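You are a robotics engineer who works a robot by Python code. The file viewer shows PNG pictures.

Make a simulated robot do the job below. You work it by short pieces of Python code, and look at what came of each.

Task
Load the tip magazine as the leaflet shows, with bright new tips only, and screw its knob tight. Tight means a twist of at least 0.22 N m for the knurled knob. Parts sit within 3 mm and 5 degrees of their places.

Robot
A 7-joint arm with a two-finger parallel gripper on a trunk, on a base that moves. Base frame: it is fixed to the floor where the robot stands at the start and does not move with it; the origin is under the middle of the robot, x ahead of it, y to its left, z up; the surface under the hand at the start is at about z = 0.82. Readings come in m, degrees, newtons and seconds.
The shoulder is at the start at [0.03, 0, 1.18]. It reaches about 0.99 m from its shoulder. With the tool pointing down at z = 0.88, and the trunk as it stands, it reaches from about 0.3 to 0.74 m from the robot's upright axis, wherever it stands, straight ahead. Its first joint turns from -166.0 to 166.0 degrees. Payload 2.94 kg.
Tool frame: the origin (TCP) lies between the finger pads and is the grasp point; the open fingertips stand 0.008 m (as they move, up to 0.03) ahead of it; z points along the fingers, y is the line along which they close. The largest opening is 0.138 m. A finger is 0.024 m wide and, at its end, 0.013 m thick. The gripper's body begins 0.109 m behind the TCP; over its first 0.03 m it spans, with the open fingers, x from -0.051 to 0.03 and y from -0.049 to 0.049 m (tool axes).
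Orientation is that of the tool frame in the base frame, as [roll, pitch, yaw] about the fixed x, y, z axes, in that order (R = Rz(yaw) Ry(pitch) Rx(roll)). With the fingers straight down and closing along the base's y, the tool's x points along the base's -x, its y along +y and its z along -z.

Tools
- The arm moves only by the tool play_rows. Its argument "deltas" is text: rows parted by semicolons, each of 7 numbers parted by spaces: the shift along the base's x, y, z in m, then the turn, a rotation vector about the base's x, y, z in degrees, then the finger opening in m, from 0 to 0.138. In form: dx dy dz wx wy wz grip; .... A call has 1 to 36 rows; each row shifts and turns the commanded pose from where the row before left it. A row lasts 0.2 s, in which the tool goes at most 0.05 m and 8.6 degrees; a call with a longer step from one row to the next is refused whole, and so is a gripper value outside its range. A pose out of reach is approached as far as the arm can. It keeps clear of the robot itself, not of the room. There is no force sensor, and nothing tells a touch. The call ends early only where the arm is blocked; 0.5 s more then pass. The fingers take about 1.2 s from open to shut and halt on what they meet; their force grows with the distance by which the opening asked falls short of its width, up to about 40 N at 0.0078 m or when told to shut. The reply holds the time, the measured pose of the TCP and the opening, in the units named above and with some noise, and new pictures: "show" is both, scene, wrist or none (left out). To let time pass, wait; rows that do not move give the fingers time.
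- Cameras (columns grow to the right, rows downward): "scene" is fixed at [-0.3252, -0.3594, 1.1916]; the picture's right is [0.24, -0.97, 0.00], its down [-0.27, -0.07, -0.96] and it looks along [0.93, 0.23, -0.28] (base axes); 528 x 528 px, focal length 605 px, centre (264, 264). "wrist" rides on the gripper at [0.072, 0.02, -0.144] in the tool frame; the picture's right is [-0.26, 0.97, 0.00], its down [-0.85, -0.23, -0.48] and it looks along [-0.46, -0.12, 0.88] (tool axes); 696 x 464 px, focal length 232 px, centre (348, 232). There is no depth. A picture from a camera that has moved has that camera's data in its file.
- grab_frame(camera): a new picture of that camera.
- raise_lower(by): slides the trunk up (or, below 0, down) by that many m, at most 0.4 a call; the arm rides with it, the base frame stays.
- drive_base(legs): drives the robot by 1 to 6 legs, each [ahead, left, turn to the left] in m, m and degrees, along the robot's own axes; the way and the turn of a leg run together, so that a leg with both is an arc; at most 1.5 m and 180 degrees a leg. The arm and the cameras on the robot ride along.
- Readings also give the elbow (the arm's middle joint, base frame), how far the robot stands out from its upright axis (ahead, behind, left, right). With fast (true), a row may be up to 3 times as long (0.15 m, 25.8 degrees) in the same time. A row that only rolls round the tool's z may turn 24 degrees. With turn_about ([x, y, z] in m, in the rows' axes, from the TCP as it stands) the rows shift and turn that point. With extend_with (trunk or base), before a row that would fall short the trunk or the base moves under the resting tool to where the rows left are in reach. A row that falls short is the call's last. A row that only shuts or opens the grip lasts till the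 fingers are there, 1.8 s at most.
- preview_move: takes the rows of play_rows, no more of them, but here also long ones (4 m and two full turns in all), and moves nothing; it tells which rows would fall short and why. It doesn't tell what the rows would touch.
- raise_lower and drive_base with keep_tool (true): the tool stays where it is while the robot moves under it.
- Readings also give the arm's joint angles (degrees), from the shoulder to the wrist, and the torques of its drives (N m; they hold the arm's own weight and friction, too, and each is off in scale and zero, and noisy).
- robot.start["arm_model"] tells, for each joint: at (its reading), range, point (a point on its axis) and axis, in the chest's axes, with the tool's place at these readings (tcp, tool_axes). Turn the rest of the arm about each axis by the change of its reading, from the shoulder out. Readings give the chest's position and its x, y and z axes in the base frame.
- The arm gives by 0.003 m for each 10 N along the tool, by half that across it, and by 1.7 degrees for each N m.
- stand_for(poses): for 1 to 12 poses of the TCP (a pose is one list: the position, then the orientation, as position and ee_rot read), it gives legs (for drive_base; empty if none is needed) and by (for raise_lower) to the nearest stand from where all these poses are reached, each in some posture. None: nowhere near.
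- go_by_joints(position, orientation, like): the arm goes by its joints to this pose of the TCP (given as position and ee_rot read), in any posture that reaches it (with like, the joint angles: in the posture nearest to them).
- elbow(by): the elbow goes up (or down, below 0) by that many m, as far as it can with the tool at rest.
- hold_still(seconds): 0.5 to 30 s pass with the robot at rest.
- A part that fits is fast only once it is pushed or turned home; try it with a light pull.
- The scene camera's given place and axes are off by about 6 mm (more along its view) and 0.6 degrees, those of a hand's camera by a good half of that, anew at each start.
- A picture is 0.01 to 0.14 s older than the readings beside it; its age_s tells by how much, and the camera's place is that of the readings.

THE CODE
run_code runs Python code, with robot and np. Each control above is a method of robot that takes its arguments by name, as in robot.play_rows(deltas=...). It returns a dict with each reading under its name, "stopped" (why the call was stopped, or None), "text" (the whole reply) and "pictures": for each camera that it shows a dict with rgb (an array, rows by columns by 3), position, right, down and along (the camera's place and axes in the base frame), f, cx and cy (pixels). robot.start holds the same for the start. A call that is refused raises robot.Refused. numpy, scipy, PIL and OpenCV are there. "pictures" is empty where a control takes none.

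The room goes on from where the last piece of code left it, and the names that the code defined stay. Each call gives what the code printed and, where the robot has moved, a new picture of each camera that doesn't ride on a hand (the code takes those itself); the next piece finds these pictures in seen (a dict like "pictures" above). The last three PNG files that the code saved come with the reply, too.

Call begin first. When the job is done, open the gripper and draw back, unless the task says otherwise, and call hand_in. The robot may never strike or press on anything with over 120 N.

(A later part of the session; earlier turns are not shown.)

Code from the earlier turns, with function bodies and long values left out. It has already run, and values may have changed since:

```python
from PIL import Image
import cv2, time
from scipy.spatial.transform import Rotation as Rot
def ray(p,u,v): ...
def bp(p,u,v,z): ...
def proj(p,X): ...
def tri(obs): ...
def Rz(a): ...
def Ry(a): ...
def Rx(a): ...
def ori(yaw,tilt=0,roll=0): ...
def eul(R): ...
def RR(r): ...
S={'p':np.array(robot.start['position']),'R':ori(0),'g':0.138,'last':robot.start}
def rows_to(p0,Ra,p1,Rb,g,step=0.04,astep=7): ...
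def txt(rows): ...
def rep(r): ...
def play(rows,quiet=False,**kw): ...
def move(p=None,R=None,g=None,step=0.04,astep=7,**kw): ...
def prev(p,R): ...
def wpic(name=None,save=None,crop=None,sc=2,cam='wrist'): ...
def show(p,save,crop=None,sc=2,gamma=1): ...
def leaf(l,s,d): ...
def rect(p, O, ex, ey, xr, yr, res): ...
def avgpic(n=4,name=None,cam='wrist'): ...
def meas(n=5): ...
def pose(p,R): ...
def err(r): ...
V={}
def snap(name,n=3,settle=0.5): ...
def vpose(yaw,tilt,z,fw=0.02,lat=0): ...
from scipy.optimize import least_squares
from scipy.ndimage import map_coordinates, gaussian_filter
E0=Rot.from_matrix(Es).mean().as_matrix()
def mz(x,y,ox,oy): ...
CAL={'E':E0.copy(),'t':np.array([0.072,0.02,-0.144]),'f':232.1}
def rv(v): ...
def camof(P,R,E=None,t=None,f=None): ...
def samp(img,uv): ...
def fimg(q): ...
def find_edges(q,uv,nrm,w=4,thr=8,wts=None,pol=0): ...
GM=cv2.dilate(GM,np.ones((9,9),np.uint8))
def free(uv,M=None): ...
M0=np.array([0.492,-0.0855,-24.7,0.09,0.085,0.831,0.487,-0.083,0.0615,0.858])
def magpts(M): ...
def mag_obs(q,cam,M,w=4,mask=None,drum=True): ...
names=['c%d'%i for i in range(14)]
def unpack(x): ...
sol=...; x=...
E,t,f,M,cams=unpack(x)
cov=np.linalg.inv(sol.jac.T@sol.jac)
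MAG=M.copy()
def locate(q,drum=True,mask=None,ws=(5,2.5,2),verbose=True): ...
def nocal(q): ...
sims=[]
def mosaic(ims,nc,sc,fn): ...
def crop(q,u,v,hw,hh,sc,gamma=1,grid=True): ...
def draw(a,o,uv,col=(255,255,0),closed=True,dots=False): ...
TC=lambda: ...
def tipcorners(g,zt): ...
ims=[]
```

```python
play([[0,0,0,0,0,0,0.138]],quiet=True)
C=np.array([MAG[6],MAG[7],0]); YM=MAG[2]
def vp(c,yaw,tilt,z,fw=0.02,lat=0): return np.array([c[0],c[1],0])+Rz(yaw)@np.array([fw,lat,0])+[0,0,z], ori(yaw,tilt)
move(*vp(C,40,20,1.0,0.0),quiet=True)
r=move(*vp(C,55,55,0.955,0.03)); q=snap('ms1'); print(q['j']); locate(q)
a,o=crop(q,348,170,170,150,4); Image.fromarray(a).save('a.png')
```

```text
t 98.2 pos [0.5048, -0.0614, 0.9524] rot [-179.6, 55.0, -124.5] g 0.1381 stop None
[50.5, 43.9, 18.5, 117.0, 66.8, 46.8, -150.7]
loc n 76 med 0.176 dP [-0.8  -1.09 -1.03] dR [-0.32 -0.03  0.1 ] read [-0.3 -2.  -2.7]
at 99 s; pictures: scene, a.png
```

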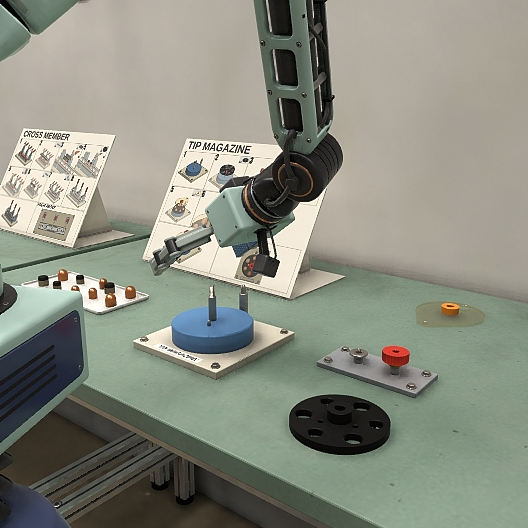

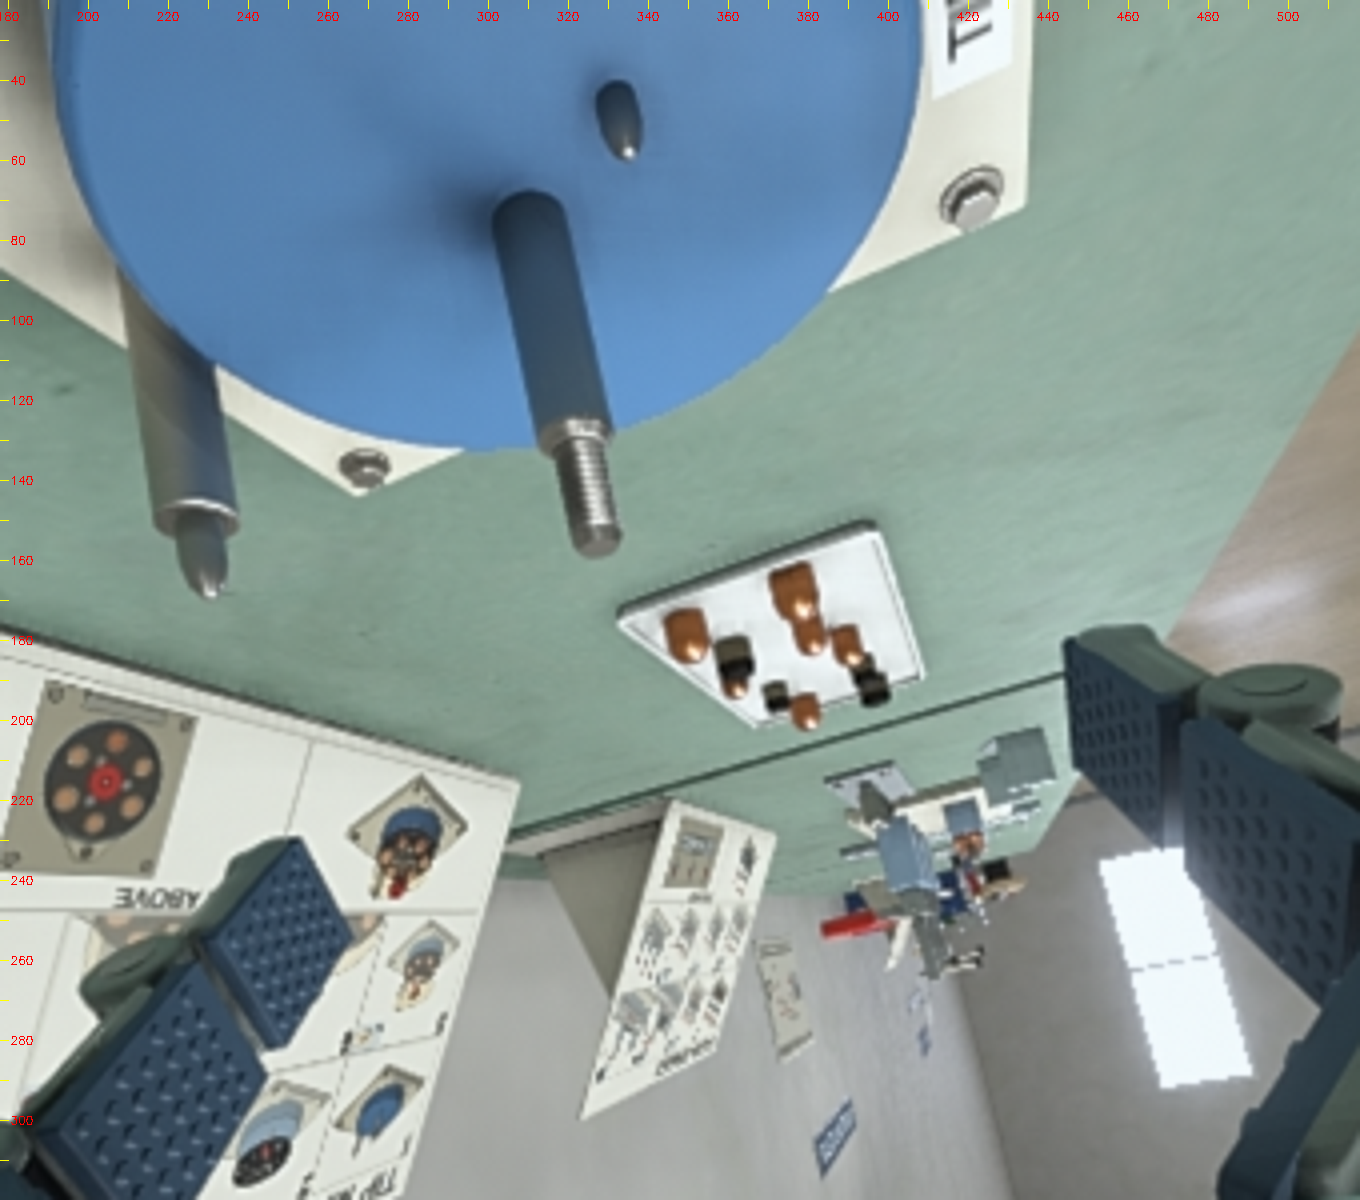

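```python
def onaxis(cam,u,v,c):
    d=ray(cam,u,v);o=cam['position']; s=((np.array(c[:2])-o[:2])@d[:2])/(d[:2]@d[:2]); X=o+s*d
    return X[2],np.round((X[:2]-c[:2])*1000,2),s/cam['f']*1000
cam=V['ms1']['cam']
print('sh',onaxis(cam,322,129.5,C),'top',onaxis(cam,327.3,154.7,C),'base',onaxis(cam,310.3,75,C))
ex=Rz(YM)[:,0];ey=Rz(YM)[:,1];ez=np.array([0,0,1.])
def loc(X): return np.round(Rz(-YM)@(np.array(X)-C)*1000,2)
print('pin',loc(bp(cam,332,45,MAG[9])))
for d in (0.070,0.072,0.074): print(d,onaxis(cam,227,149.5,C+ex*d),onaxis(cam,230.5,168.5,C+ex*d))
def circ(c,z,r,n=48):
    a=np.linspace(0,2*np.pi,n,endpoint=False); return np.stack([c[0]+r*np.cos(a),c[1]+r*np.sin(a),np.full(n,z)],1)
PIN=C+Rz(YM-150)[:,0]*0.023; POST=C+ex*0.072
ims=[]
for n in ('c0','c2','c5','c6','c9','c10'):
    q=V[n];cam=q['cam']; uv=proj(cam,(C+POST)/2*0.7+0.3*C+[0,0,0.885]); a,o=crop(q,*uv,65,65,4)
    for c,z,r in ((C,MAG[9],0.005),(C,0.8975,0.005),(C,0.9125,0.003),(PIN,MAG[9],0.0025),(POST,0.888,0.006),(POST,0.902,0.001)): draw(a,o,proj(cam,circ(c,z,r)))
    ims.append(a)
mosaic(ims,3,1,'a.png')
```

```text
sh (np.float64(0.8976383033244694), array([-0.02,  0.02]), np.float64(0.6114240662472177)) top (np.float64(0.9143000112686369), array([ 0.04, -0.04]), np.float64(0.601823076733713)) base (np.float64(0.859687622581159), array([-0.04,  0.03]), np.float64(0.6332816096279877))
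pin [-19.9  -10.13 858.44]
0.07 (np.float64(0.8844553664594217), array([ 0.85, -2.05]), np.float64(0.7050613212453093)) (np.float64(0.8988397327870359), array([ 0.72, -1.71]), np.float64(0.6974557754515126))
0.072 (np.float64(0.8836805661158914), array([ 0.29, -0.69]), np.float64(0.710740502354612)) (np.float64(0.8981823854936006), array([ 0.15, -0.35]), np.float64(0.7030601493817952))
0.074 (np.float64(0.8829057657723611), array([-0.28,  0.67]), np.float64(0.716419683463914)) (np.float64(0.8975250382001654), array([-0.42,  1.01]), np.float64(0.7086645233120771))
at 99 s; pictures: a.png
```

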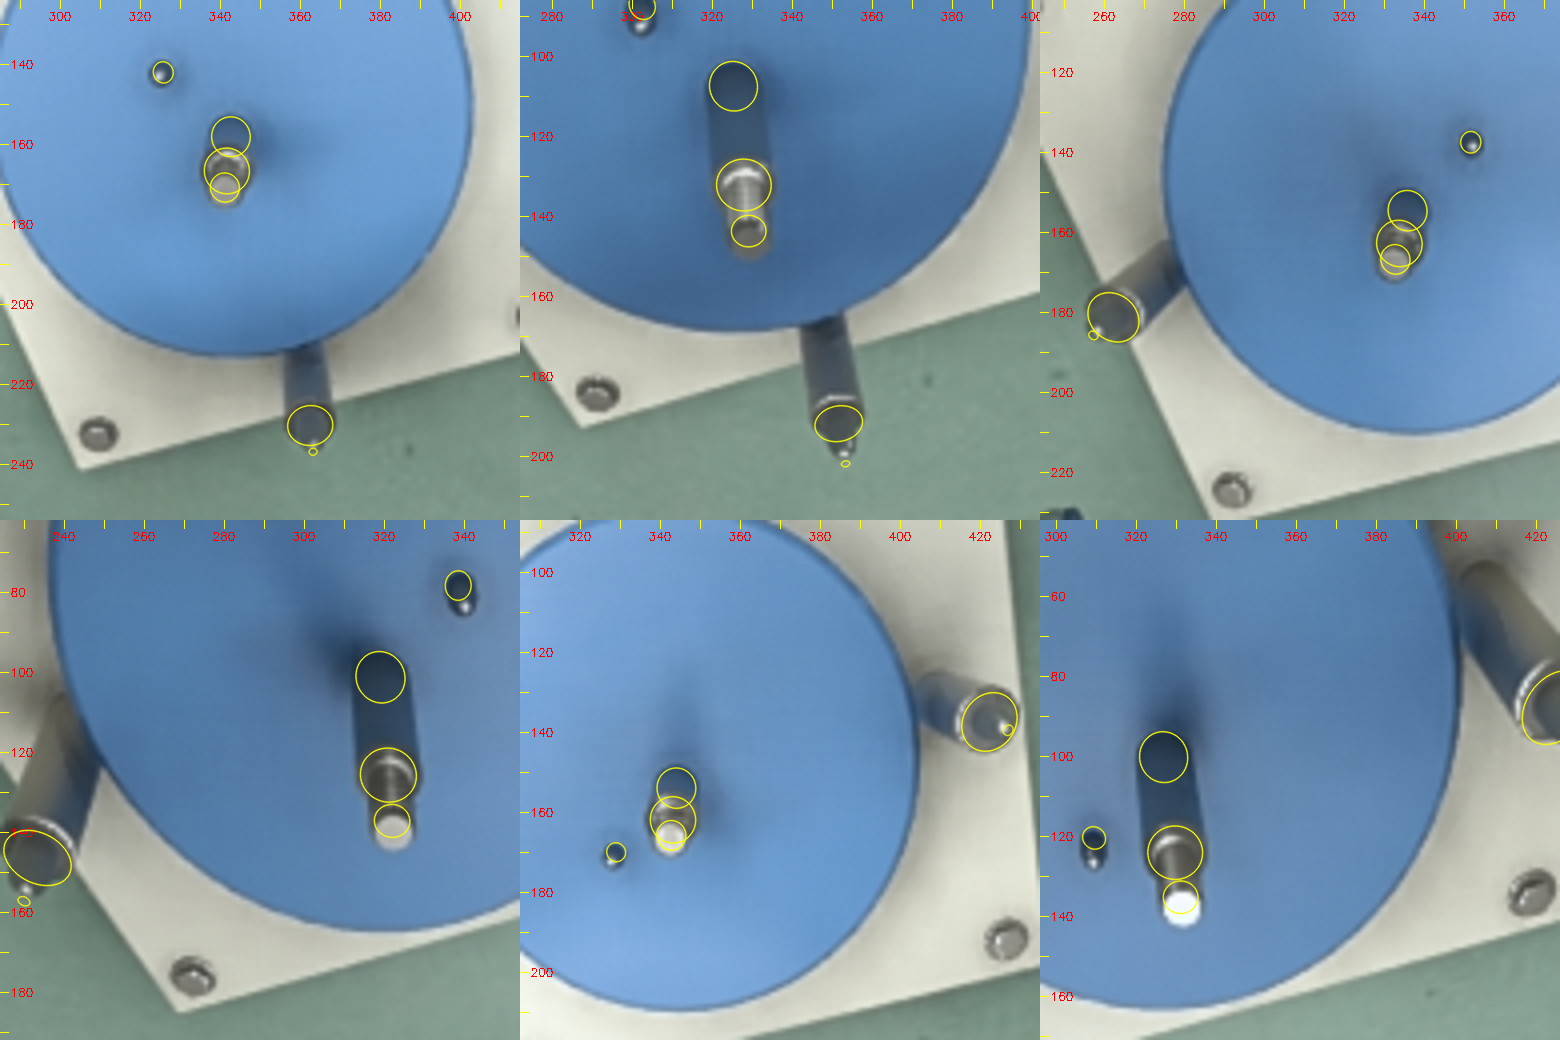

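```python
PIN=C+Rz(YM-151)[:,0]*0.0225; POST=C+ex*0.0725
move(*vp(C,40,20,1.02,0.0),quiet=True)
D=np.array([0.2995,-0.297,0]); KS=np.array([0.45,-0.33,0])
move(*vp(KS,0,0,1.0,0.0),quiet=True)
def go(name,P,R,reg=True):
    r=move(P,R,quiet=True); q=snap(name); nocal(q); print(name,err(S['last']),q['j'],r['stopped']); return q
ims=[]
q=go('k0',*vp(KS,-25,0,0.92,0.03))
q=go('k1',*vp(KS,-25,45,0.91,0.04))
q=go('k2',*vp(KS,20,30,0.92,0.03))
move(*vp(KS,0,0,0.98,0.0),quiet=True)
q=go('d0',*vp(D,-25,0,0.90,0.05))
q=go('d1',*vp(D,-70,0,0.90,0.03))
q=go('d2',*vp(D,40,30,0.90,0.03))
for n in ('k0','k1','k2'):
    uv=proj(V[n]['cam'],KS+[0,0,0.84]); ims.append(crop(V[n],*uv,110,80,3)[0])
for n in ('d0','d1','d2'):
    uv=proj(V[n]['cam'],D+[0,0,0.83]); ims.append(crop(V[n],*uv,110,80,3,0.55)[0])
mosaic([ims[i] for i in (0,3,1,4,2,5)],2,1,'a.png')
```

```text
k0 (array([ 1.4,  0.6, -5.1]), array([ 0.13,  0.05, -0.1 ])) [20.7, 49.4, -25.2, 86.5, 25.1, 49.9, -29.6] None
k1 (array([ 0.2,  1. , -3.3]), array([ 0.28,  0.09, -0.09])) [83.5, 54.4, 46.5, 123.7, 19.7, -28.5, -60.5] None
k2 (array([-1.9,  1.3, -2.3]), array([-0.16, -0.06, -0.  ])) [77.4, 48.3, 37.4, 105.4, 3.8, 23.1, -76.2] None
d0 (array([-2.6,  0.6, -1.1]), array([-0.05,  0.13,  0.  ])) [46.5, 35.4, 1.2, 113.5, -1.6, 31.2, -19.1] None
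d1 (array([-2.5,  2.1, -1.8]), array([ 0.07, -0.19, -0.1 ])) [41.2, 34.0, -9.7, 117.6, 11.4, 29.2, 10.9] None
d2 (array([-1.9,  2.1, -3.2]), array([0.2 , 0.03, 0.  ])) [103.2, 50.8, 48.4, 120.4, -12.9, 30.2, -93.2] None
at 118 s; pictures: scene, a.png
```

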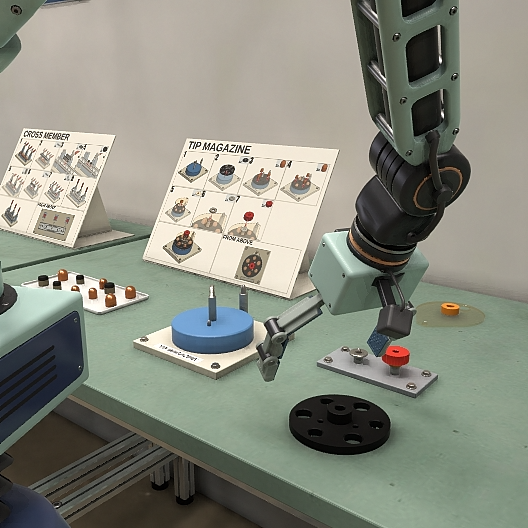

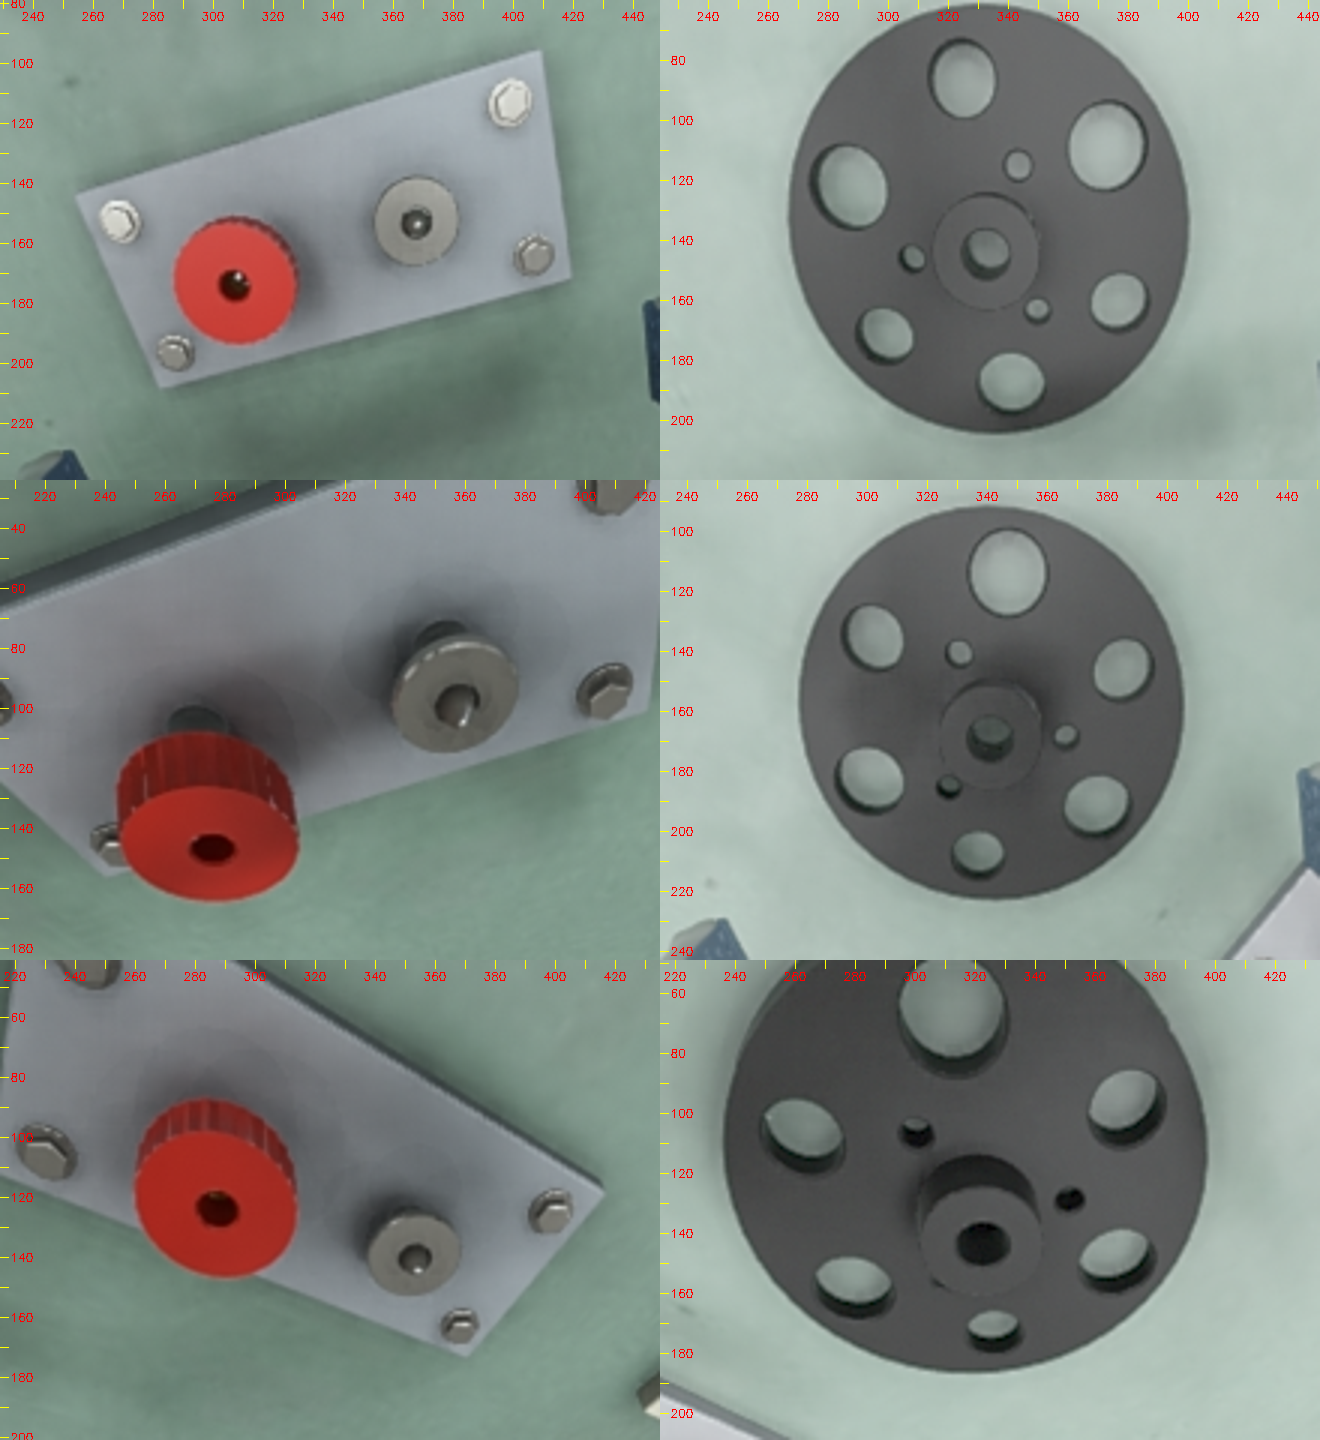

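```python
# disc params: x,y,ang(deg of a large pocket),ztop,zbot,R,Rring,rL,rS,Rindex,rI,angI
def discpts(Dp,camo,parts='all'):
    c=np.array([Dp[0],Dp[1],0]); pts=[];tan=[];ok=[];kind=[]
    prims=[(c,Dp[5],1,60)]
    for k in range(6): prims.append((c+Rz(Dp[2]+60*k)[:,0]*Dp[6],Dp[7+k%2],-1,20))
    for k in range(3): prims.append((c+Rz(Dp[2]+Dp[11]+120*k)[:,0]*Dp[9],Dp[10],-1,10))
    for j,(cc,r,sg,n) in enumerate(prims):
        a=np.linspace(0,2*np.pi,n,endpoint=False); N=np.stack([np.cos(a),np.sin(a),0*a],1); X=cc+N*r; X[:,2]=Dp[3]
        pts.append(X);tan.append(np.stack([-N[:,1],N[:,0],0*a],1));ok.append(N*sg);kind+= [j]*n
    return np.vstack(pts),np.vstack(tan),np.vstack(ok),np.array(kind)
def disc_obs(q,cam,Dp,w,mask=None,thr=6,hub=(0.013,0.014)):
    X,T,N,K=discpts(Dp,None); o=cam['position']
    low=((o-X)*N).sum(1)>0; X=X.copy(); X[low,2]=Dp[4]
    uv=proj(cam,X); tv=proj(cam,X+N*1e-4)-uv; t2=proj(cam,X+T*1e-4)-uv; t2/=np.linalg.norm(t2,axis=1)[:,None]; nr=np.stack([t2[:,1],-t2[:,0]],1); nr*=np.sign((nr*tv).sum(1))[:,None]
    e,ok=find_edges(q,uv,nr,w,thr,wts=(1/3,1/3,1/3),pol=1)
    for h in np.linspace(0,hub[1],4):
        Y=o+(X-o)*((Dp[3]+h-o[2])/(X[:,2]-o[2]))[:,None]; ok&=np.linalg.norm(Y[:,:2]-Dp[:2],axis=1)>hub[0]+0.002
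    ok&=free(uv,mask)
    return np.where(ok)[0],low[ok],e[ok],nr[ok]
def rob(rs,s=0.3):
    rs=rs/s; return np.sign(rs)*np.sqrt(2*np.log1p(rs**2/2))
q=V['d0']
cc=bp(q['cam'],333,137,0.829); h=bp(q['cam'],373,108,0.829)-cc; hi=bp(q['cam'],343.5,115,0.829)-cc
print(cc,np.linalg.norm(h),np.degrees(np.arctan2(h[1],h[0])),np.linalg.norm(hi),np.degrees(np.arctan2(hi[1],hi[0])))
DP=np.array([cc[0],cc[1],np.degrees(np.arctan2(h[1],h[0])),0.829,0.821,0.057,0.041,0.0105,0.009,0.0225,0.0035,30])
ns=['d0','d1','d2']; x=np.zeros(12+6*3); sc=np.array([1e-3]*12);sc[[2,11]]=1
def up(x): return DP+x[:12],[camof(V[n]['P']+x[12+6*i:15+6*i],rv(x[15+6*i:18+6*i])@V[n]['R']) for i,n in enumerate(ns)]
for w in (7,5,3,2,2):
    Dp,cams=up(x); obs=[disc_obs(V[n],c,Dp,w) for n,c in zip(ns,cams)]
    def res(x,only=False):
        Dp,cams=up(x); X0=discpts(Dp,None)[0]; rs=[]
        for c,(idx,low,e,nr) in zip(cams,obs):
            X=X0[idx]; X[low,2]=Dp[4]; rs.append(((proj(c,X)-e)*nr).sum(1))
        rs=np.concatenate(rs)
        if only: return rs
        pv=x[12:].reshape(-1,6)
        return np.concatenate([rob(rs,0.3 if w<4 else 1),(pv[:,:3]/0.0008).ravel(),(pv[:,3:]/0.002).ravel()])
    x=least_squares(res,x,x_scale=np.r_[sc,[1e-3]*18]).x; print(len(res(x,True)),np.median(np.abs(res(x,True))))
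Dp,cams=up(x); print(np.round(Dp,5).tolist()); print(x[12:].reshape(-1,6)*1000)
DISC=Dp.copy()
for n,c in zip(ns,cams): V[n]['cam']=c
print('hub top',onaxis(V['d2']['cam'],322.5,143.3,Dp),onaxis(V['d1']['cam'],341.3,168.5,Dp))
ims=[]
for n in ns:
    cam=V[n]['cam']; a,o=crop(V[n],*proj(cam,[Dp[0],Dp[1],0.83]),85,80,4,0.5); draw(a,o,proj(cam,discpts(Dp,None)[0]),dots=True)
    draw(a,o,proj(cam,circ(Dp,0.843,0.014)));draw(a,o,proj(cam,circ(Dp,0.843,0.006))); ims.append(a)
mosaic(ims,2,1,'a.png')
```

```text
[ 0.2969 -0.2963  0.829 ] 0.0403839788740009 83.12914318757413 0.019481273663643113 111.12638917245327
418 0.351636748818359
603 0.10728750357763844
603 0.09647824208389152
597 0.09379976939346976
597 0.09346516521524888
[0.30066, -0.29926, 87.63559, 0.83301, 0.82503, 0.05751, 0.04168, 0.01037, 0.00837, 0.02279, 0.00332, 29.99658]
[[ 0.0507 -0.7255  0.7506 -0.7773  0.3325  0.1347]
 [ 0.4008 -0.1714 -0.2483 -0.0642 -0.3604 -1.3103]
 [-0.4489  0.8946 -0.5022  0.0095  2.6594  1.1304]]
hub top (np.float64(0.8465188432641058), array([-0.06,  0.12]), np.float64(0.7132199908499035)) (np.float64(0.8428347408383525), array([ 0.01, -0.  ]), np.float64(0.8646312458682438))
at 118 s; pictures: a.png
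```

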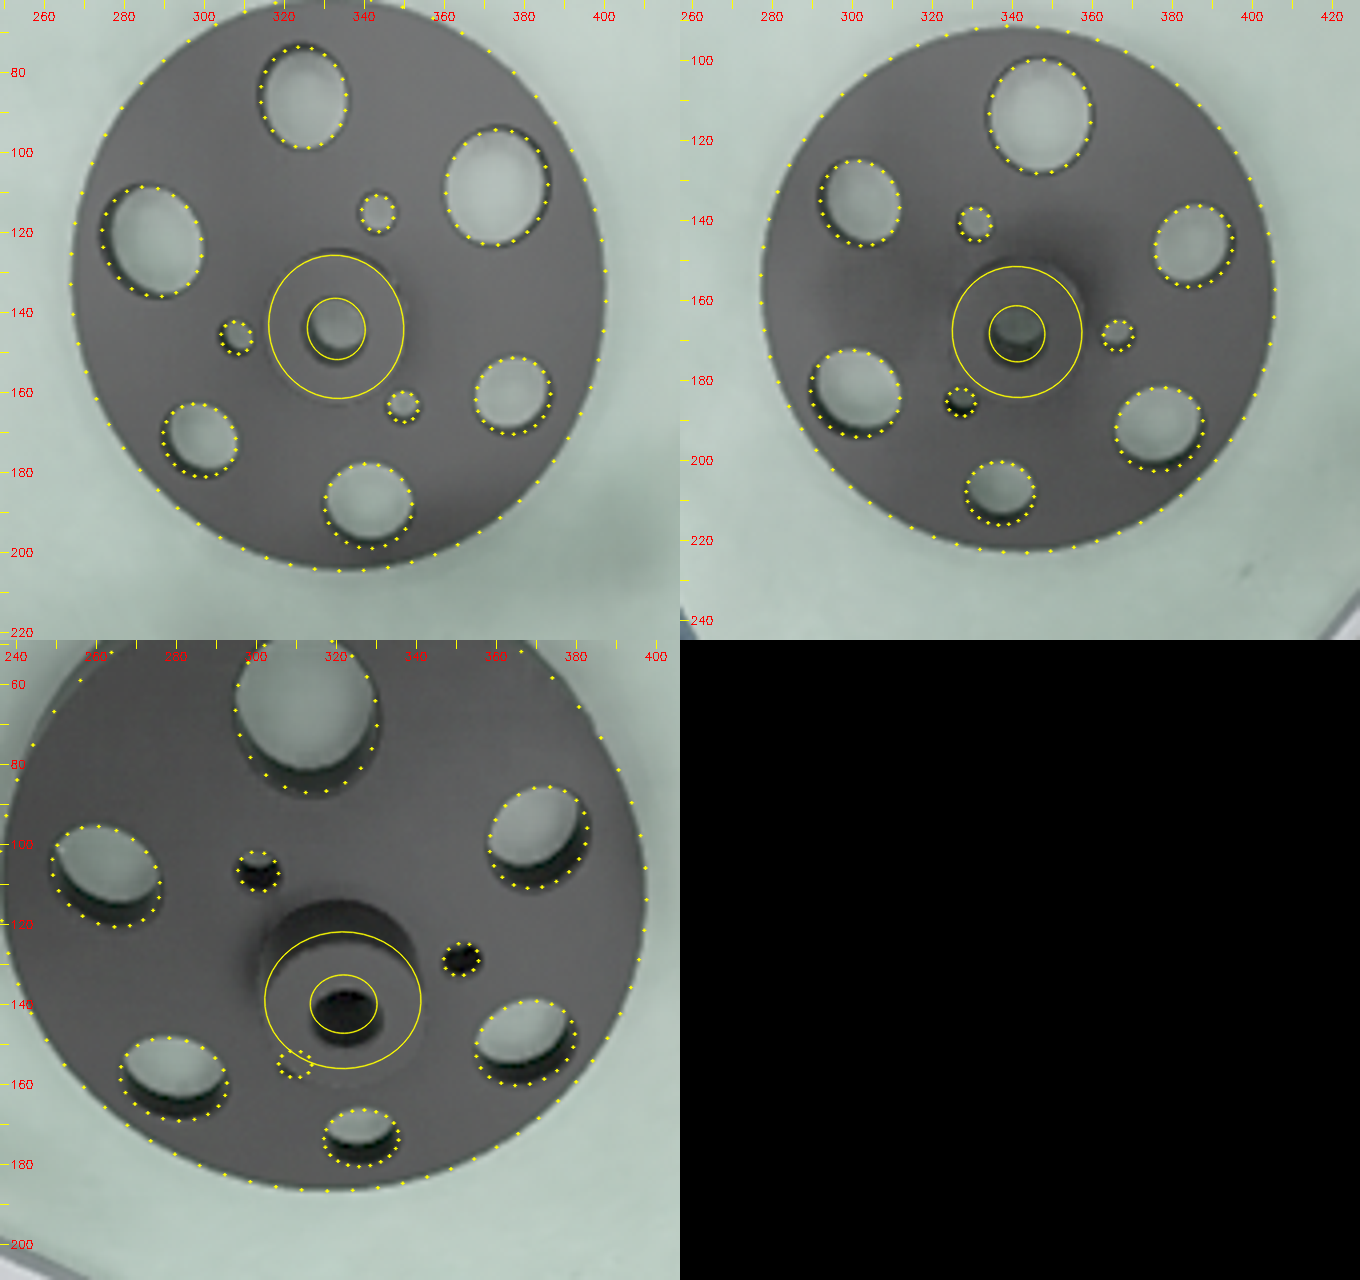

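```python
def gmask(g,extra=None):
    M=np.zeros((464,696),np.uint8); tc=TC()
    cv2.fillPoly(M,[np.array([(0,464),(55,460),(120,385),(226,358),(428,322),(545,314),(696,455),(696,464)],np.int32)],1)
    for s in (-1,1):
        def box(y0,y1,x,z0,z1,y0b=None,y1b=None):
            y0b=y0 if y0b is None else y0b; y1b=y1 if y1b is None else y1b
            P=[[sx*x,s*y,z0] for sx in(-1,1) for y in (y0,y1)]+[[sx*x,s*y,z1] for sx in(-1,1) for y in (y0b,y1b)]
            cv2.fillConvexPoly(M,cv2.convexHull(proj(tc,np.array(P)).round().astype(np.int32)),1)
        box(g/2,g/2+0.015,0.0125,0.031,-0.01); box(g/2,g/2+0.026,0.018,0.004,-0.065); box(g/2,g/2+0.026,0.018,-0.05,-0.11,0.015,0.045)
    if extra is not None:
        for P in extra: cv2.fillConvexPoly(M,cv2.convexHull(np.array(P).round().astype(np.int32)),1)
    return cv2.dilate(M,np.ones((7,7),np.uint8))
DS=np.array([0,0,0,0.0,-0.008,0.058,0.04203,0.01046,0.00844,0.02298,0.00335,30.])  # shape in the disc frame (top face z=0)
def cam_in(cam,P,R):
    c=dict(cam); c['position']=R.T@(cam['position']-P)
    for k in ('right','down','along'): c[k]=R.T@cam[k]
    return c
def fit_disc(q,cam,P0,R0_,mask,ws=(5,3,2,2),tilt=0.02,shape=None,use=None,zs=0.01):
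    shape=DS if shape is None else shape
    x=np.zeros(6)
    for w in ws:
        c=cam_in(cam,P0+x[:3],rv(x[3:])@R0_); idx,low,e,nr=disc_obs(q,c,shape,w,mask)
        X,_,_,K=discpts(shape,None); X=X[idx]; X[low,2]=shape[4]
        if use is not None:
            k=use(K[idx],low); X,e,nr=X[k],e[k],nr[k]
        def res(x,only=False):
            rs=((proj(cam_in(cam,P0+x[:3],rv(x[3:])@R0_),X)-e)*nr).sum(1)
            if only: return rs
            return np.concatenate([rob(rs,0.3 if w<4 else 1),x[:2]/0.01,[x[2]/zs],x[3:5]/tilt,[x[5]/0.1]])
        x=least_squares(res,x,x_scale=1e-3).x
    P=P0+x[:3]; R=rv(x[3:])@R0_
    print('disc n',len(X),'med %.3f'%np.median(np.abs(res(x,True))),'P',np.round(P*1000,2),'eul',np.round(eul(R),2))
    return P,R
GC=np.array([-0.0002,-0.0008,0])   # grasp centre in the tool frame
def tcp_for(c,z,R): 
    P=np.array([c[0],c[1],z])-R@GC; return P
move([0.33,-0.29,1.0],ori(0,10),quiet=True)
r=robot.go_by_joints(position=[0.33,-0.29,1.0],orientation=[float(v) for v in eul(ori(-30))],like=[40,25,0,110,0,45,-10]); print(r['text'])
S['p']=np.array([0.33,-0.29,1.0]);S['R']=ori(-30)
R=ori(-60)
move(tcp_for(DISC,0.895,R),R,g=0.05)
q=snap('dg0'); cam=camof(q['cp'],q['cR'])
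P,Rd=fit_disc(q,cam,np.array([DISC[0],DISC[1],0.831]),Rz(DISC[2]),gmask(0.05),tilt=0.003)
a,o=crop(q,348,200,110,100,4,0.6); draw(a,o,proj(cam_in(cam,P,Rd),discpts(DS,None)[0]),dots=True)
cs,_=cv2.findContours(gmask(0.05),cv2.RETR_LIST,cv2.CHAIN_APPROX_SIMPLE)
for c_ in cs: draw(a,o,c_[:,0],(255,0,0))
Image.fromarray(a).save('a.png')
```

```text
time_s: 122.0
position: [0.3301, -0.2904, 0.9994]
ee_rot: [179.8, 0.1, 150.1]
gripper_width: 0.1381
joint angles: [47.2, 20.0, 3.4, 117.4, -1.2, 42.6, -13.1]
joint torques: [0.4, -14.66, 0.61, -6.99, -0.28, 0.19, -0.17]
elbow: [0.1369, -0.114, 1.5059]
trunk travel left (down, up): [-0.4, 0.054]
robot x, y, heading: [-0.0005, 0.0002, 0.2]
stands out: [0.383, 0.283, 0.283, 0.374]
chest position: [-0.0006, -0.0007, 1.1801]
chest axes: [[1.0, 0.0, -0.0001], [0.0, 1.0, 0.0], [0.0001, 0.0, 1.0]]
t 123.5 pos [0.3014, -0.299, 0.8942] rot [-179.9, 0.1, 119.9] g 0.0495 stop None
disc n 154 med 0.098 P [ 299.19 -298.88  827.89] eul [ 0.02  0.08 87.65]
at 124 s; pictures: scene, a.png
```

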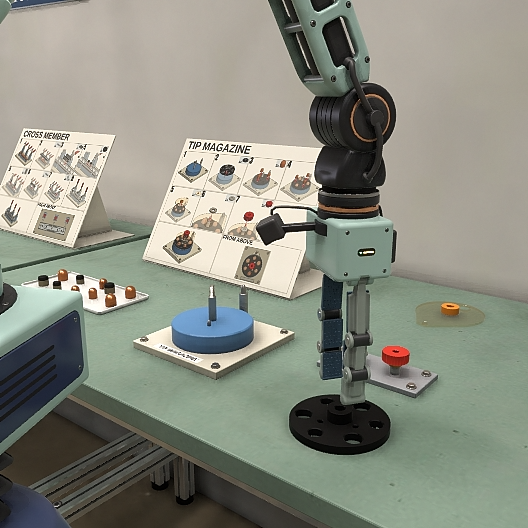

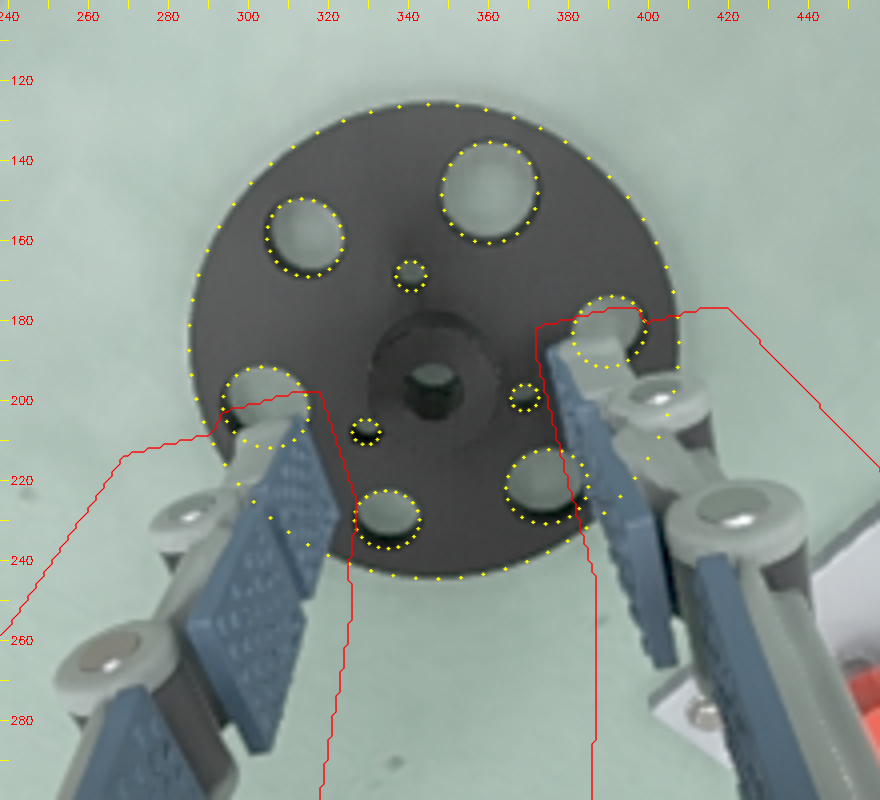

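```python
ZO=0.0
MAG[5]-=0.0023; MAG[9]-=0.0023
def P0of(q): return q['cp']+0.4*(q['rp']-q['cp'])
def locate(q,drum=True,mask=None,ws=(5,2.5,2),verbose=True):
    x=np.zeros(6); P0=P0of(q)
    if mask is None: mask=gmask(q['g'])
    for w in ws:
        c=camof(P0+x[:3],rv(x[3:])@q['cR']); idx,e,nr=mag_obs(q,c,MAG,w,mask,drum); X=magpts(MAG)[0][idx]
        def res(x,only=False):
            rs=((proj(camof(P0+x[:3],rv(x[3:])@q['cR']),X)-e)*nr).sum(1)
            if only: return rs
            return np.concatenate([rob(rs,0.3 if w<4 else 1),x[:3]/0.0015,x[3:]/0.002])
        x=least_squares(res,x,x_scale=1e-3).x
    q['P']=P0+x[:3]; q['R']=rv(x[3:])@q['cR']; q['cam']=camof(q['P'],q['R'])
    if verbose: print('loc n',len(idx),'med',np.round(np.median(np.abs(res(x,True))),3) if len(idx) else None,'dP',np.round((q['P']-q['cp'])*1000,2),'dR',np.round(np.degrees(x[3:]),2),'read',np.round((q['rp']-q['cp'])*1000,1))
    return q['cam']
def nocal(q):
    q['P']=P0of(q); q['R']=rv(0.5*Rot.from_matrix(q['rR']@q['cR'].T).as_rotvec())@q['cR']; q['cam']=camof(q['P'],q['R']); return q['cam']
AM=robot.start['arm_model']
def fk(j):
    Rr=np.eye(3);tt=np.zeros(3);axs=[];pts=[]
    for i in range(7):
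        a=Rr@np.array(AM['axis'][i]);p_=Rr@np.array(AM['point'][i])+tt; a/=np.linalg.norm(a); axs.append(a);pts.append(p_)
        Q=rv(a*np.radians(j[i]-AM['at'][i])); Rr=Q@Rr; tt=Q@(tt-p_)+p_
    tcp=Rr@np.array(AM['tcp'])+tt
    J=np.array([np.r_[np.cross(a,tcp-p_),a] for a,p_ in zip(axs,pts)]).T
    return tcp,J
def tq(n=3):
    rs=[robot.hold_still(seconds=0.5) for i in range(n)]; S['last']=rs[-1]
    return np.mean([r['joint torques'] for r in rs],0),rs[-1]
DC=P.copy(); R=ori(-60)
move(tcp_for(DC,0.866,R),R,g=0.044,step=0.01)
T0=None
for z in (0.865,0.863,0.861,0.860,0.859,0.858,0.857,0.856):
    move(tcp_for(DC,z,R),R,quiet=True); T,r=tq(2)
    if T0 is None: T0=T
    J=fk(r['joint angles'])[1]
    q=snap('tmp',1); print(z,'read',err(r)[0],'dT',np.round(T-T0,2),'Fz',np.round(-(J[2]@(T-T0))/(J[2]@J[2]),1),end=' ')
    P_,R_=fit_disc(q,camof(q['cp'],q['cR']),DC,Rd,gmask(0.044),tilt=0.003)
    if -(J[2]@(T-T0))/(J[2]@J[2])>6: break
```

```text
t 124.9 pos [0.2978, -0.2989, 0.8679] rot [-179.9, 0.1, 119.9] g 0.0437 stop None
0.865 read [-0.8  1.2  1.8] dT [0. 0. 0. 0. 0. 0. 0.] Fz -0.0 disc n 115 med 0.080 P [ 299.91 -298.99  828.08] eul [-0.02  0.12 87.62]
0.863 read [-1.5  0.8  0.3] dT [-0.01 -0.01  0.04  0.06  0.    0.01  0.01] Fz 0.0 disc n 110 med 0.103 P [ 299.95 -298.98  829.05] eul [ 0.01  0.14 87.66]
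0.861 read [-1.7  0.6 -0.1] dT [ 0.03 -0.05 -0.02  0.06  0.03  0.01 -0.01] Fz -0.1 disc n 113 med 0.095 P [ 300.02 -299.01  828.6 ] eul [-0.01  0.11 87.65]
0.86 read [ 0.1 -1.7  0.8] dT [ 0.04 -0.11  0.02  0.02  0.01  0.   -0.01] Fz -0.2 disc n 113 med 0.127 P [ 299.06 -299.27  828.59] eul [ 0.07  0.12 87.65]
0.859 read [-0.1 -1.6  1.2] dT [ 0.    1.01 -0.02  0.47  0.   -0.09  0.01] Fz 2.6 disc n 111 med 0.107 P [ 299.16 -299.33  828.05] eul [ 0.03  0.14 87.64]
0.858 read [-0.1 -1.6  2.2] dT [ 0.01  1.12 -0.01  0.35  0.01 -0.08  0.01] Fz 2.7 disc n 111 med 0.103 P [ 299.17 -299.33  827.04] eul [ 0.03  0.13 87.64]
0.857 read [-0.1 -1.7  3.2] dT [ 0.03  2.19  0.04  0.73 -0.01 -0.18  0.01] Fz 5.3 disc n 111 med 0.110 P [ 299.19 -299.32  826.05] eul [ 0.03  0.14 87.63]
0.856 read [-0.1 -1.6  4.2] dT [ 0.06  4.29  0.03  1.32 -0.01 -0.45  0.01] Fz 10.4 disc n 111 med 0.103 P [ 299.16 -299.32  825.09] eul [ 0.02  0.14 87.65]
at 140 s; pictures: scene
```

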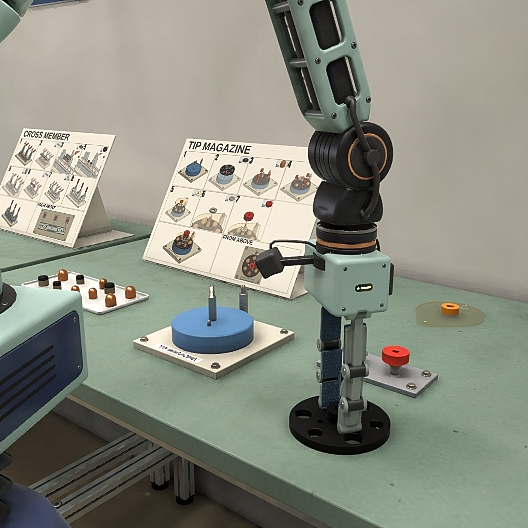

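```python
move(tcp_for([0.2995,-0.2991],0.8615,R),R,quiet=True)
play([[0,0,0,0,0,0,0.032]],quiet=True)
r=play([[0,0,0,0,0,0,0.018]])
q=snap('dg1'); P_,R_=fit_disc(q,camof(q['cp'],q['cR']),DC,Rd,gmask(0.028),tilt=0.01)
move(S['p']+[0,0,0.02],step=0.005); move(S['p']+[0,0,0.10],step=0.025)
q=snap('dg2'); cam=camof(q['cp'],q['cR']); P2,R2=fit_disc(q,cam,P_+[0,0,0.12],R_,gmask(0.028),tilt=0.02)
HD=(q['cR'].T@(P2-q['cp']),q['cR'].T@R2); print(HD[0]*1000,eul(HD[1]))
a,o=crop(q,348,200,110,100,4,0.6); draw(a,o,proj(cam_in(cam,P2,R2),discpts(DS,None)[0]),dots=True)
Image.fromarray(a).save('a.png')
```

```text
t 142.3 pos [0.2993, -0.2991, 0.8605] rot [-179.9, 0.1, 120.0] g 0.0302 stop None
disc n 93 med 0.071 P [ 299.63 -299.26  829.27] eul [-0.04  0.18 87.6 ]
t 144.1 pos [0.2992, -0.2987, 0.8823] rot [-179.9, 0.1, 120.0] g 0.0302 stop None
t 145.3 pos [0.2996, -0.2986, 0.9796] rot [-179.9, 0.1, 120.0] g 0.0302 stop None
disc n 93 med 0.127 P [ 299.61 -299.26  949.1 ] eul [-0.07  0.42 87.63]
[-0.3946 -0.784  32.401 ] [179.9314  -0.4178  32.3659]
at 146 s; pictures: scene, a.png
```

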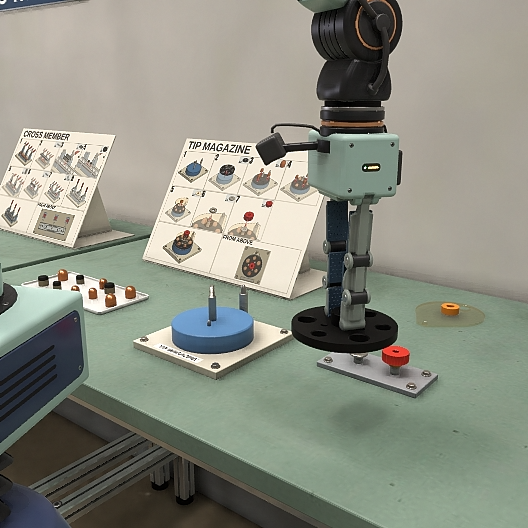

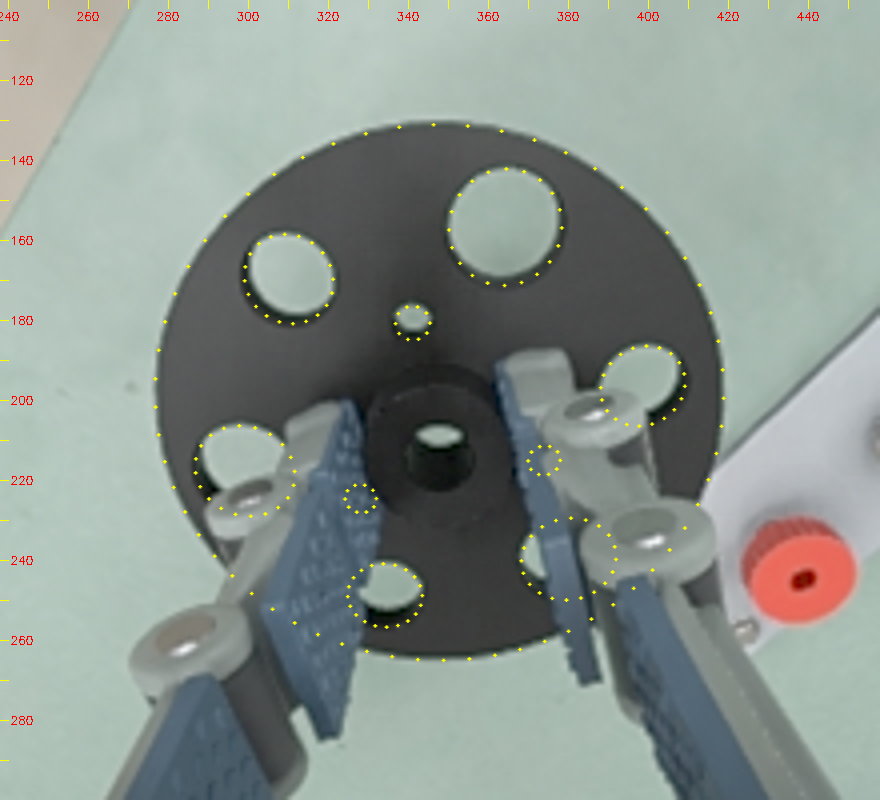

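```python
move(S['p']+[0,0,0.02],quiet=True)
Rt=ori(-60+(YM+180-87.63))
def heldmask(q,g,H=None,r=0.06):
    H=HD if H is None else H
    pts=[H[0]+H[1]@np.array([r*np.cos(a),r*np.sin(a),z]) for a in np.linspace(0,6.28,40) for z in (0,-0.01)]
    return gmask(g,[proj(TC(),np.array(pts))])
Pt=C-Rt@np.array([HD[0][0],HD[0][1],0]); Pt[2]=1.0
move(Pt,Rt,step=0.03)
Pt[2]=0.965; move(Pt,Rt,step=0.01)
def disc_state(name):
    q=snap(name); cam=locate(q,drum=False,mask=heldmask(q,0.03))
    P,Rd_=fit_disc(q,cam,q['P']+q['R']@HD[0],q['R']@HD[1],gmask(0.03),tilt=0.01,ws=(2,2))
    print('disc centre vs spindle (mm)',np.round((P-C)*1000,2),'angle err',np.round((eul(Rd_)[2]-(YM+180)+60)%120-60,2),'in tool',np.round(q['R'].T@(P-q['P'])*1000,2), 'from HD',np.round((q['P']+q['R']@HD[0]-C)*1000,2))
    return q,P,Rd_
q,P,Rd_=disc_state('dp0')
a,o=crop(q,348,170,150,140,3,0.7); draw(a,o,proj(cam_in(q['cam'],P,Rd_),discpts(DS,None)[0]),dots=True); draw(a,o,proj(q['cam'],magpts(MAG)[0]),(255,0,0),dots=True)
Image.fromarray(a).save('a.png')
sp=avgpic(3,cam='scene'); show(sp,'b.png',(150,220,290,370),6)
```

```text
t 149.0 pos [0.4852, -0.0841, 1.0002] rot [-179.9, 0.2, -172.5] g 0.0302 stop None
t 150.3 pos [0.486, -0.0827, 0.9665] rot [-179.9, 0.3, -172.6] g 0.0302 stop None
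loc n 52 med 0.071 dP [-0.9   1.31  1.8 ] dR [-0.01 -0.03 -0.12] read [-1.1  0.7  1.3]
disc n 96 med 0.115 P [486.92 -82.73 934.32] eul [ -0.19   0.29 155.04]
disc centre vs spindle (mm) [ -0.83   1.31 934.32] angle err -0.12 in tool [-0.44 -0.78 32.48] from HD [ -0.88   1.3  934.4 ]
at 151 s; pictures: scene, a.png, b.png
```

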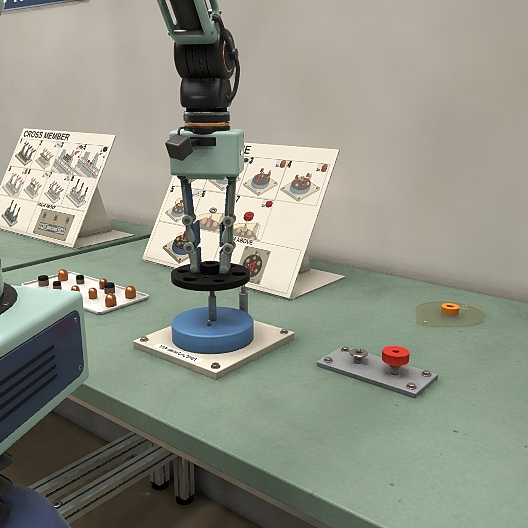

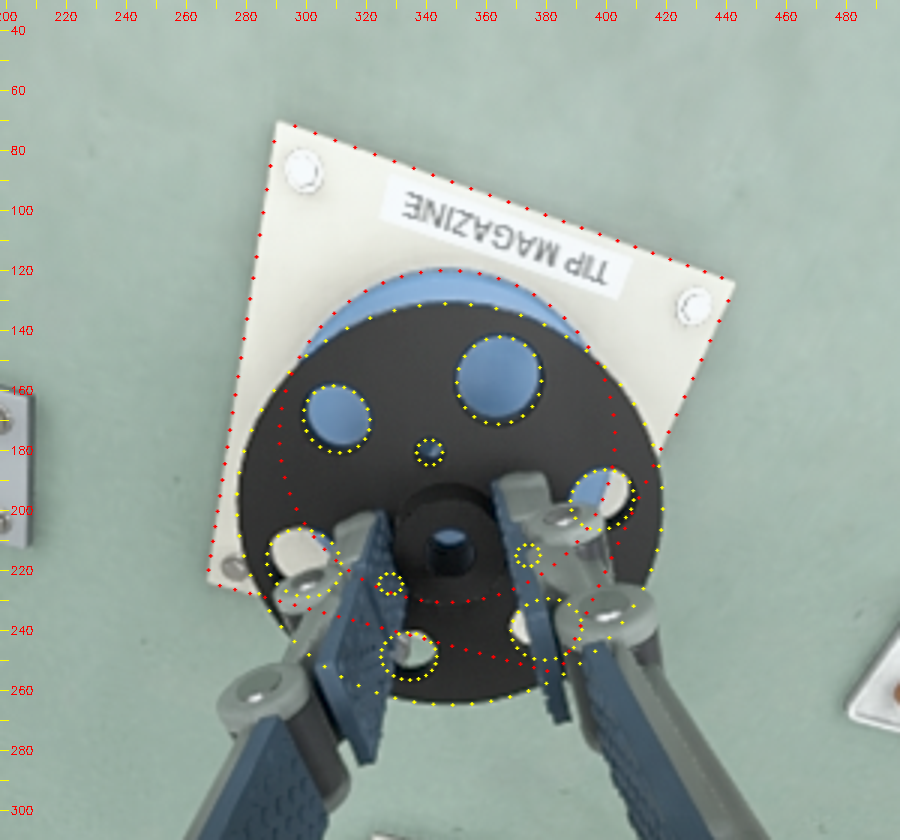

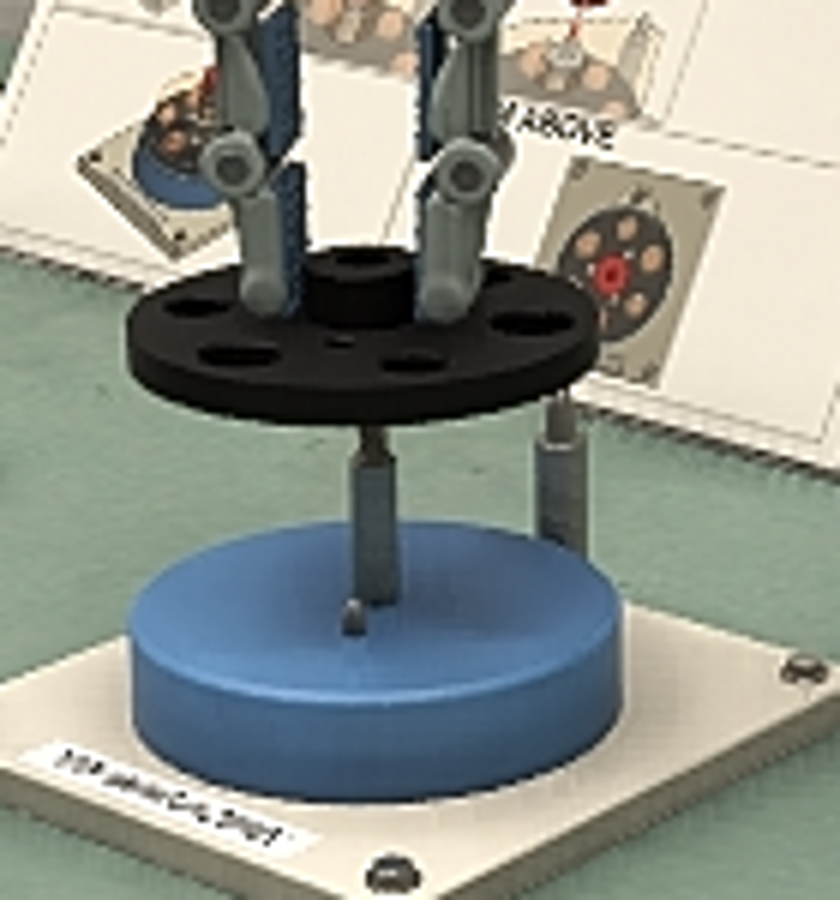

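```python
def wrench(r,T,T0):
    J=fk(r['joint angles'])[1]; d=T-T0
    sig=np.array([0.08,0.08,0.05,0.06,0.02,0.02,0.02])
    A=-J.T/sig[:,None]; pri=np.diag([1/20,1/20,1/20,1/0.5,1/0.5,1/0.5])
    w=np.linalg.lstsq(np.vstack([A,pri]),np.r_[d/sig,np.zeros(6)],rcond=None)[0]
    return w,-(J[2]@d)/(J[2]@J[2])
def descend(z1,step=0.002,fmax=5,T0=None,verbose=True,n=1):
    if T0 is None: T0,r=tq(2)
    while S['p'][2]>z1+1e-6:
        dz=min(step,S['p'][2]-z1); r=play([[0,0,-dz,0,0,0,S['g']]],quiet=True); T,r=tq(n)
        w,fz=wrench(r,T,T0)
        if verbose: print('z %.4f'%S['p'][2],'read',err(r)[0],'Fz %.1f'%fz,'W',np.round(w[:3],1),np.round(w[3:],2),'g',r['gripper_width'])
        if fz>fmax: return False,T0
    return True,T0
move(S['p']+[0.0008,-0.0012,-0.008],quiet=True)
q,P,Rd_=disc_state('dp1')
e=(P-C)[:2]; move(S['p']+[-e[0]*0.8,-e[1]*0.8,-0.002],quiet=True)
ok,T0=descend(0.940,0.003)
q,P,Rd_=disc_state('dp2')
```

```text
loc n 55 med 0.067 dP [-0.13  0.19  1.16] dR [-0.   -0.02 -0.13] read [ 1.1 -1.1 -0.3]
disc n 96 med 0.123 P [488.49 -85.05 925.68] eul [ -0.21   0.24 155.03]
disc centre vs spindle (mm) [  0.74  -1.01 925.68] angle err -0.13 in tool [-0.45 -0.79 32.48] from HD [  0.68  -1.01 925.76]
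z 0.9520 read [-0.2 -0.5  0. ] Fz -0.6 W [ 0.5 -0.1 -0.7] [0.04 0.12 0.  ] g 0.0302
z 0.9490 read [-0.3  0.   0.6] Fz -0.5 W [ 0.9 -0.3 -0.6] [ 0.07  0.27 -0.01] g 0.0302
z 0.9460 read [-0.2  0.5 -0.5] Fz -0.9 W [ 1.5 -0.3 -1.3] [ 0.06  0.4  -0.01] g 0.0302
z 0.9430 read [-0.6  0.4  1. ] Fz -0.7 W [ 1.6 -0.2 -0.9] [ 0.06  0.48 -0.01] g 0.0302
z 0.9400 read [-0.2  0.   0.9] Fz -0.6 W [ 1.8 -0.3 -0.9] [ 0.05  0.49 -0.01] g 0.0302
loc n 58 med 0.064 dP [-0.44  1.44  0.41] dR [-0.   -0.02 -0.11] read [-0.1  0.   0.9]
disc n 86 med 0.134 P [487.58 -83.   907.94] eul [ -0.22   0.23 155.13]
disc centre vs spindle (mm) [ -0.17   1.05 907.94] angle err -0.02 in tool [-0.44 -0.79 32.48] from HD [ -0.22   1.04 908.01]
at 159 s; pictures: scene
```

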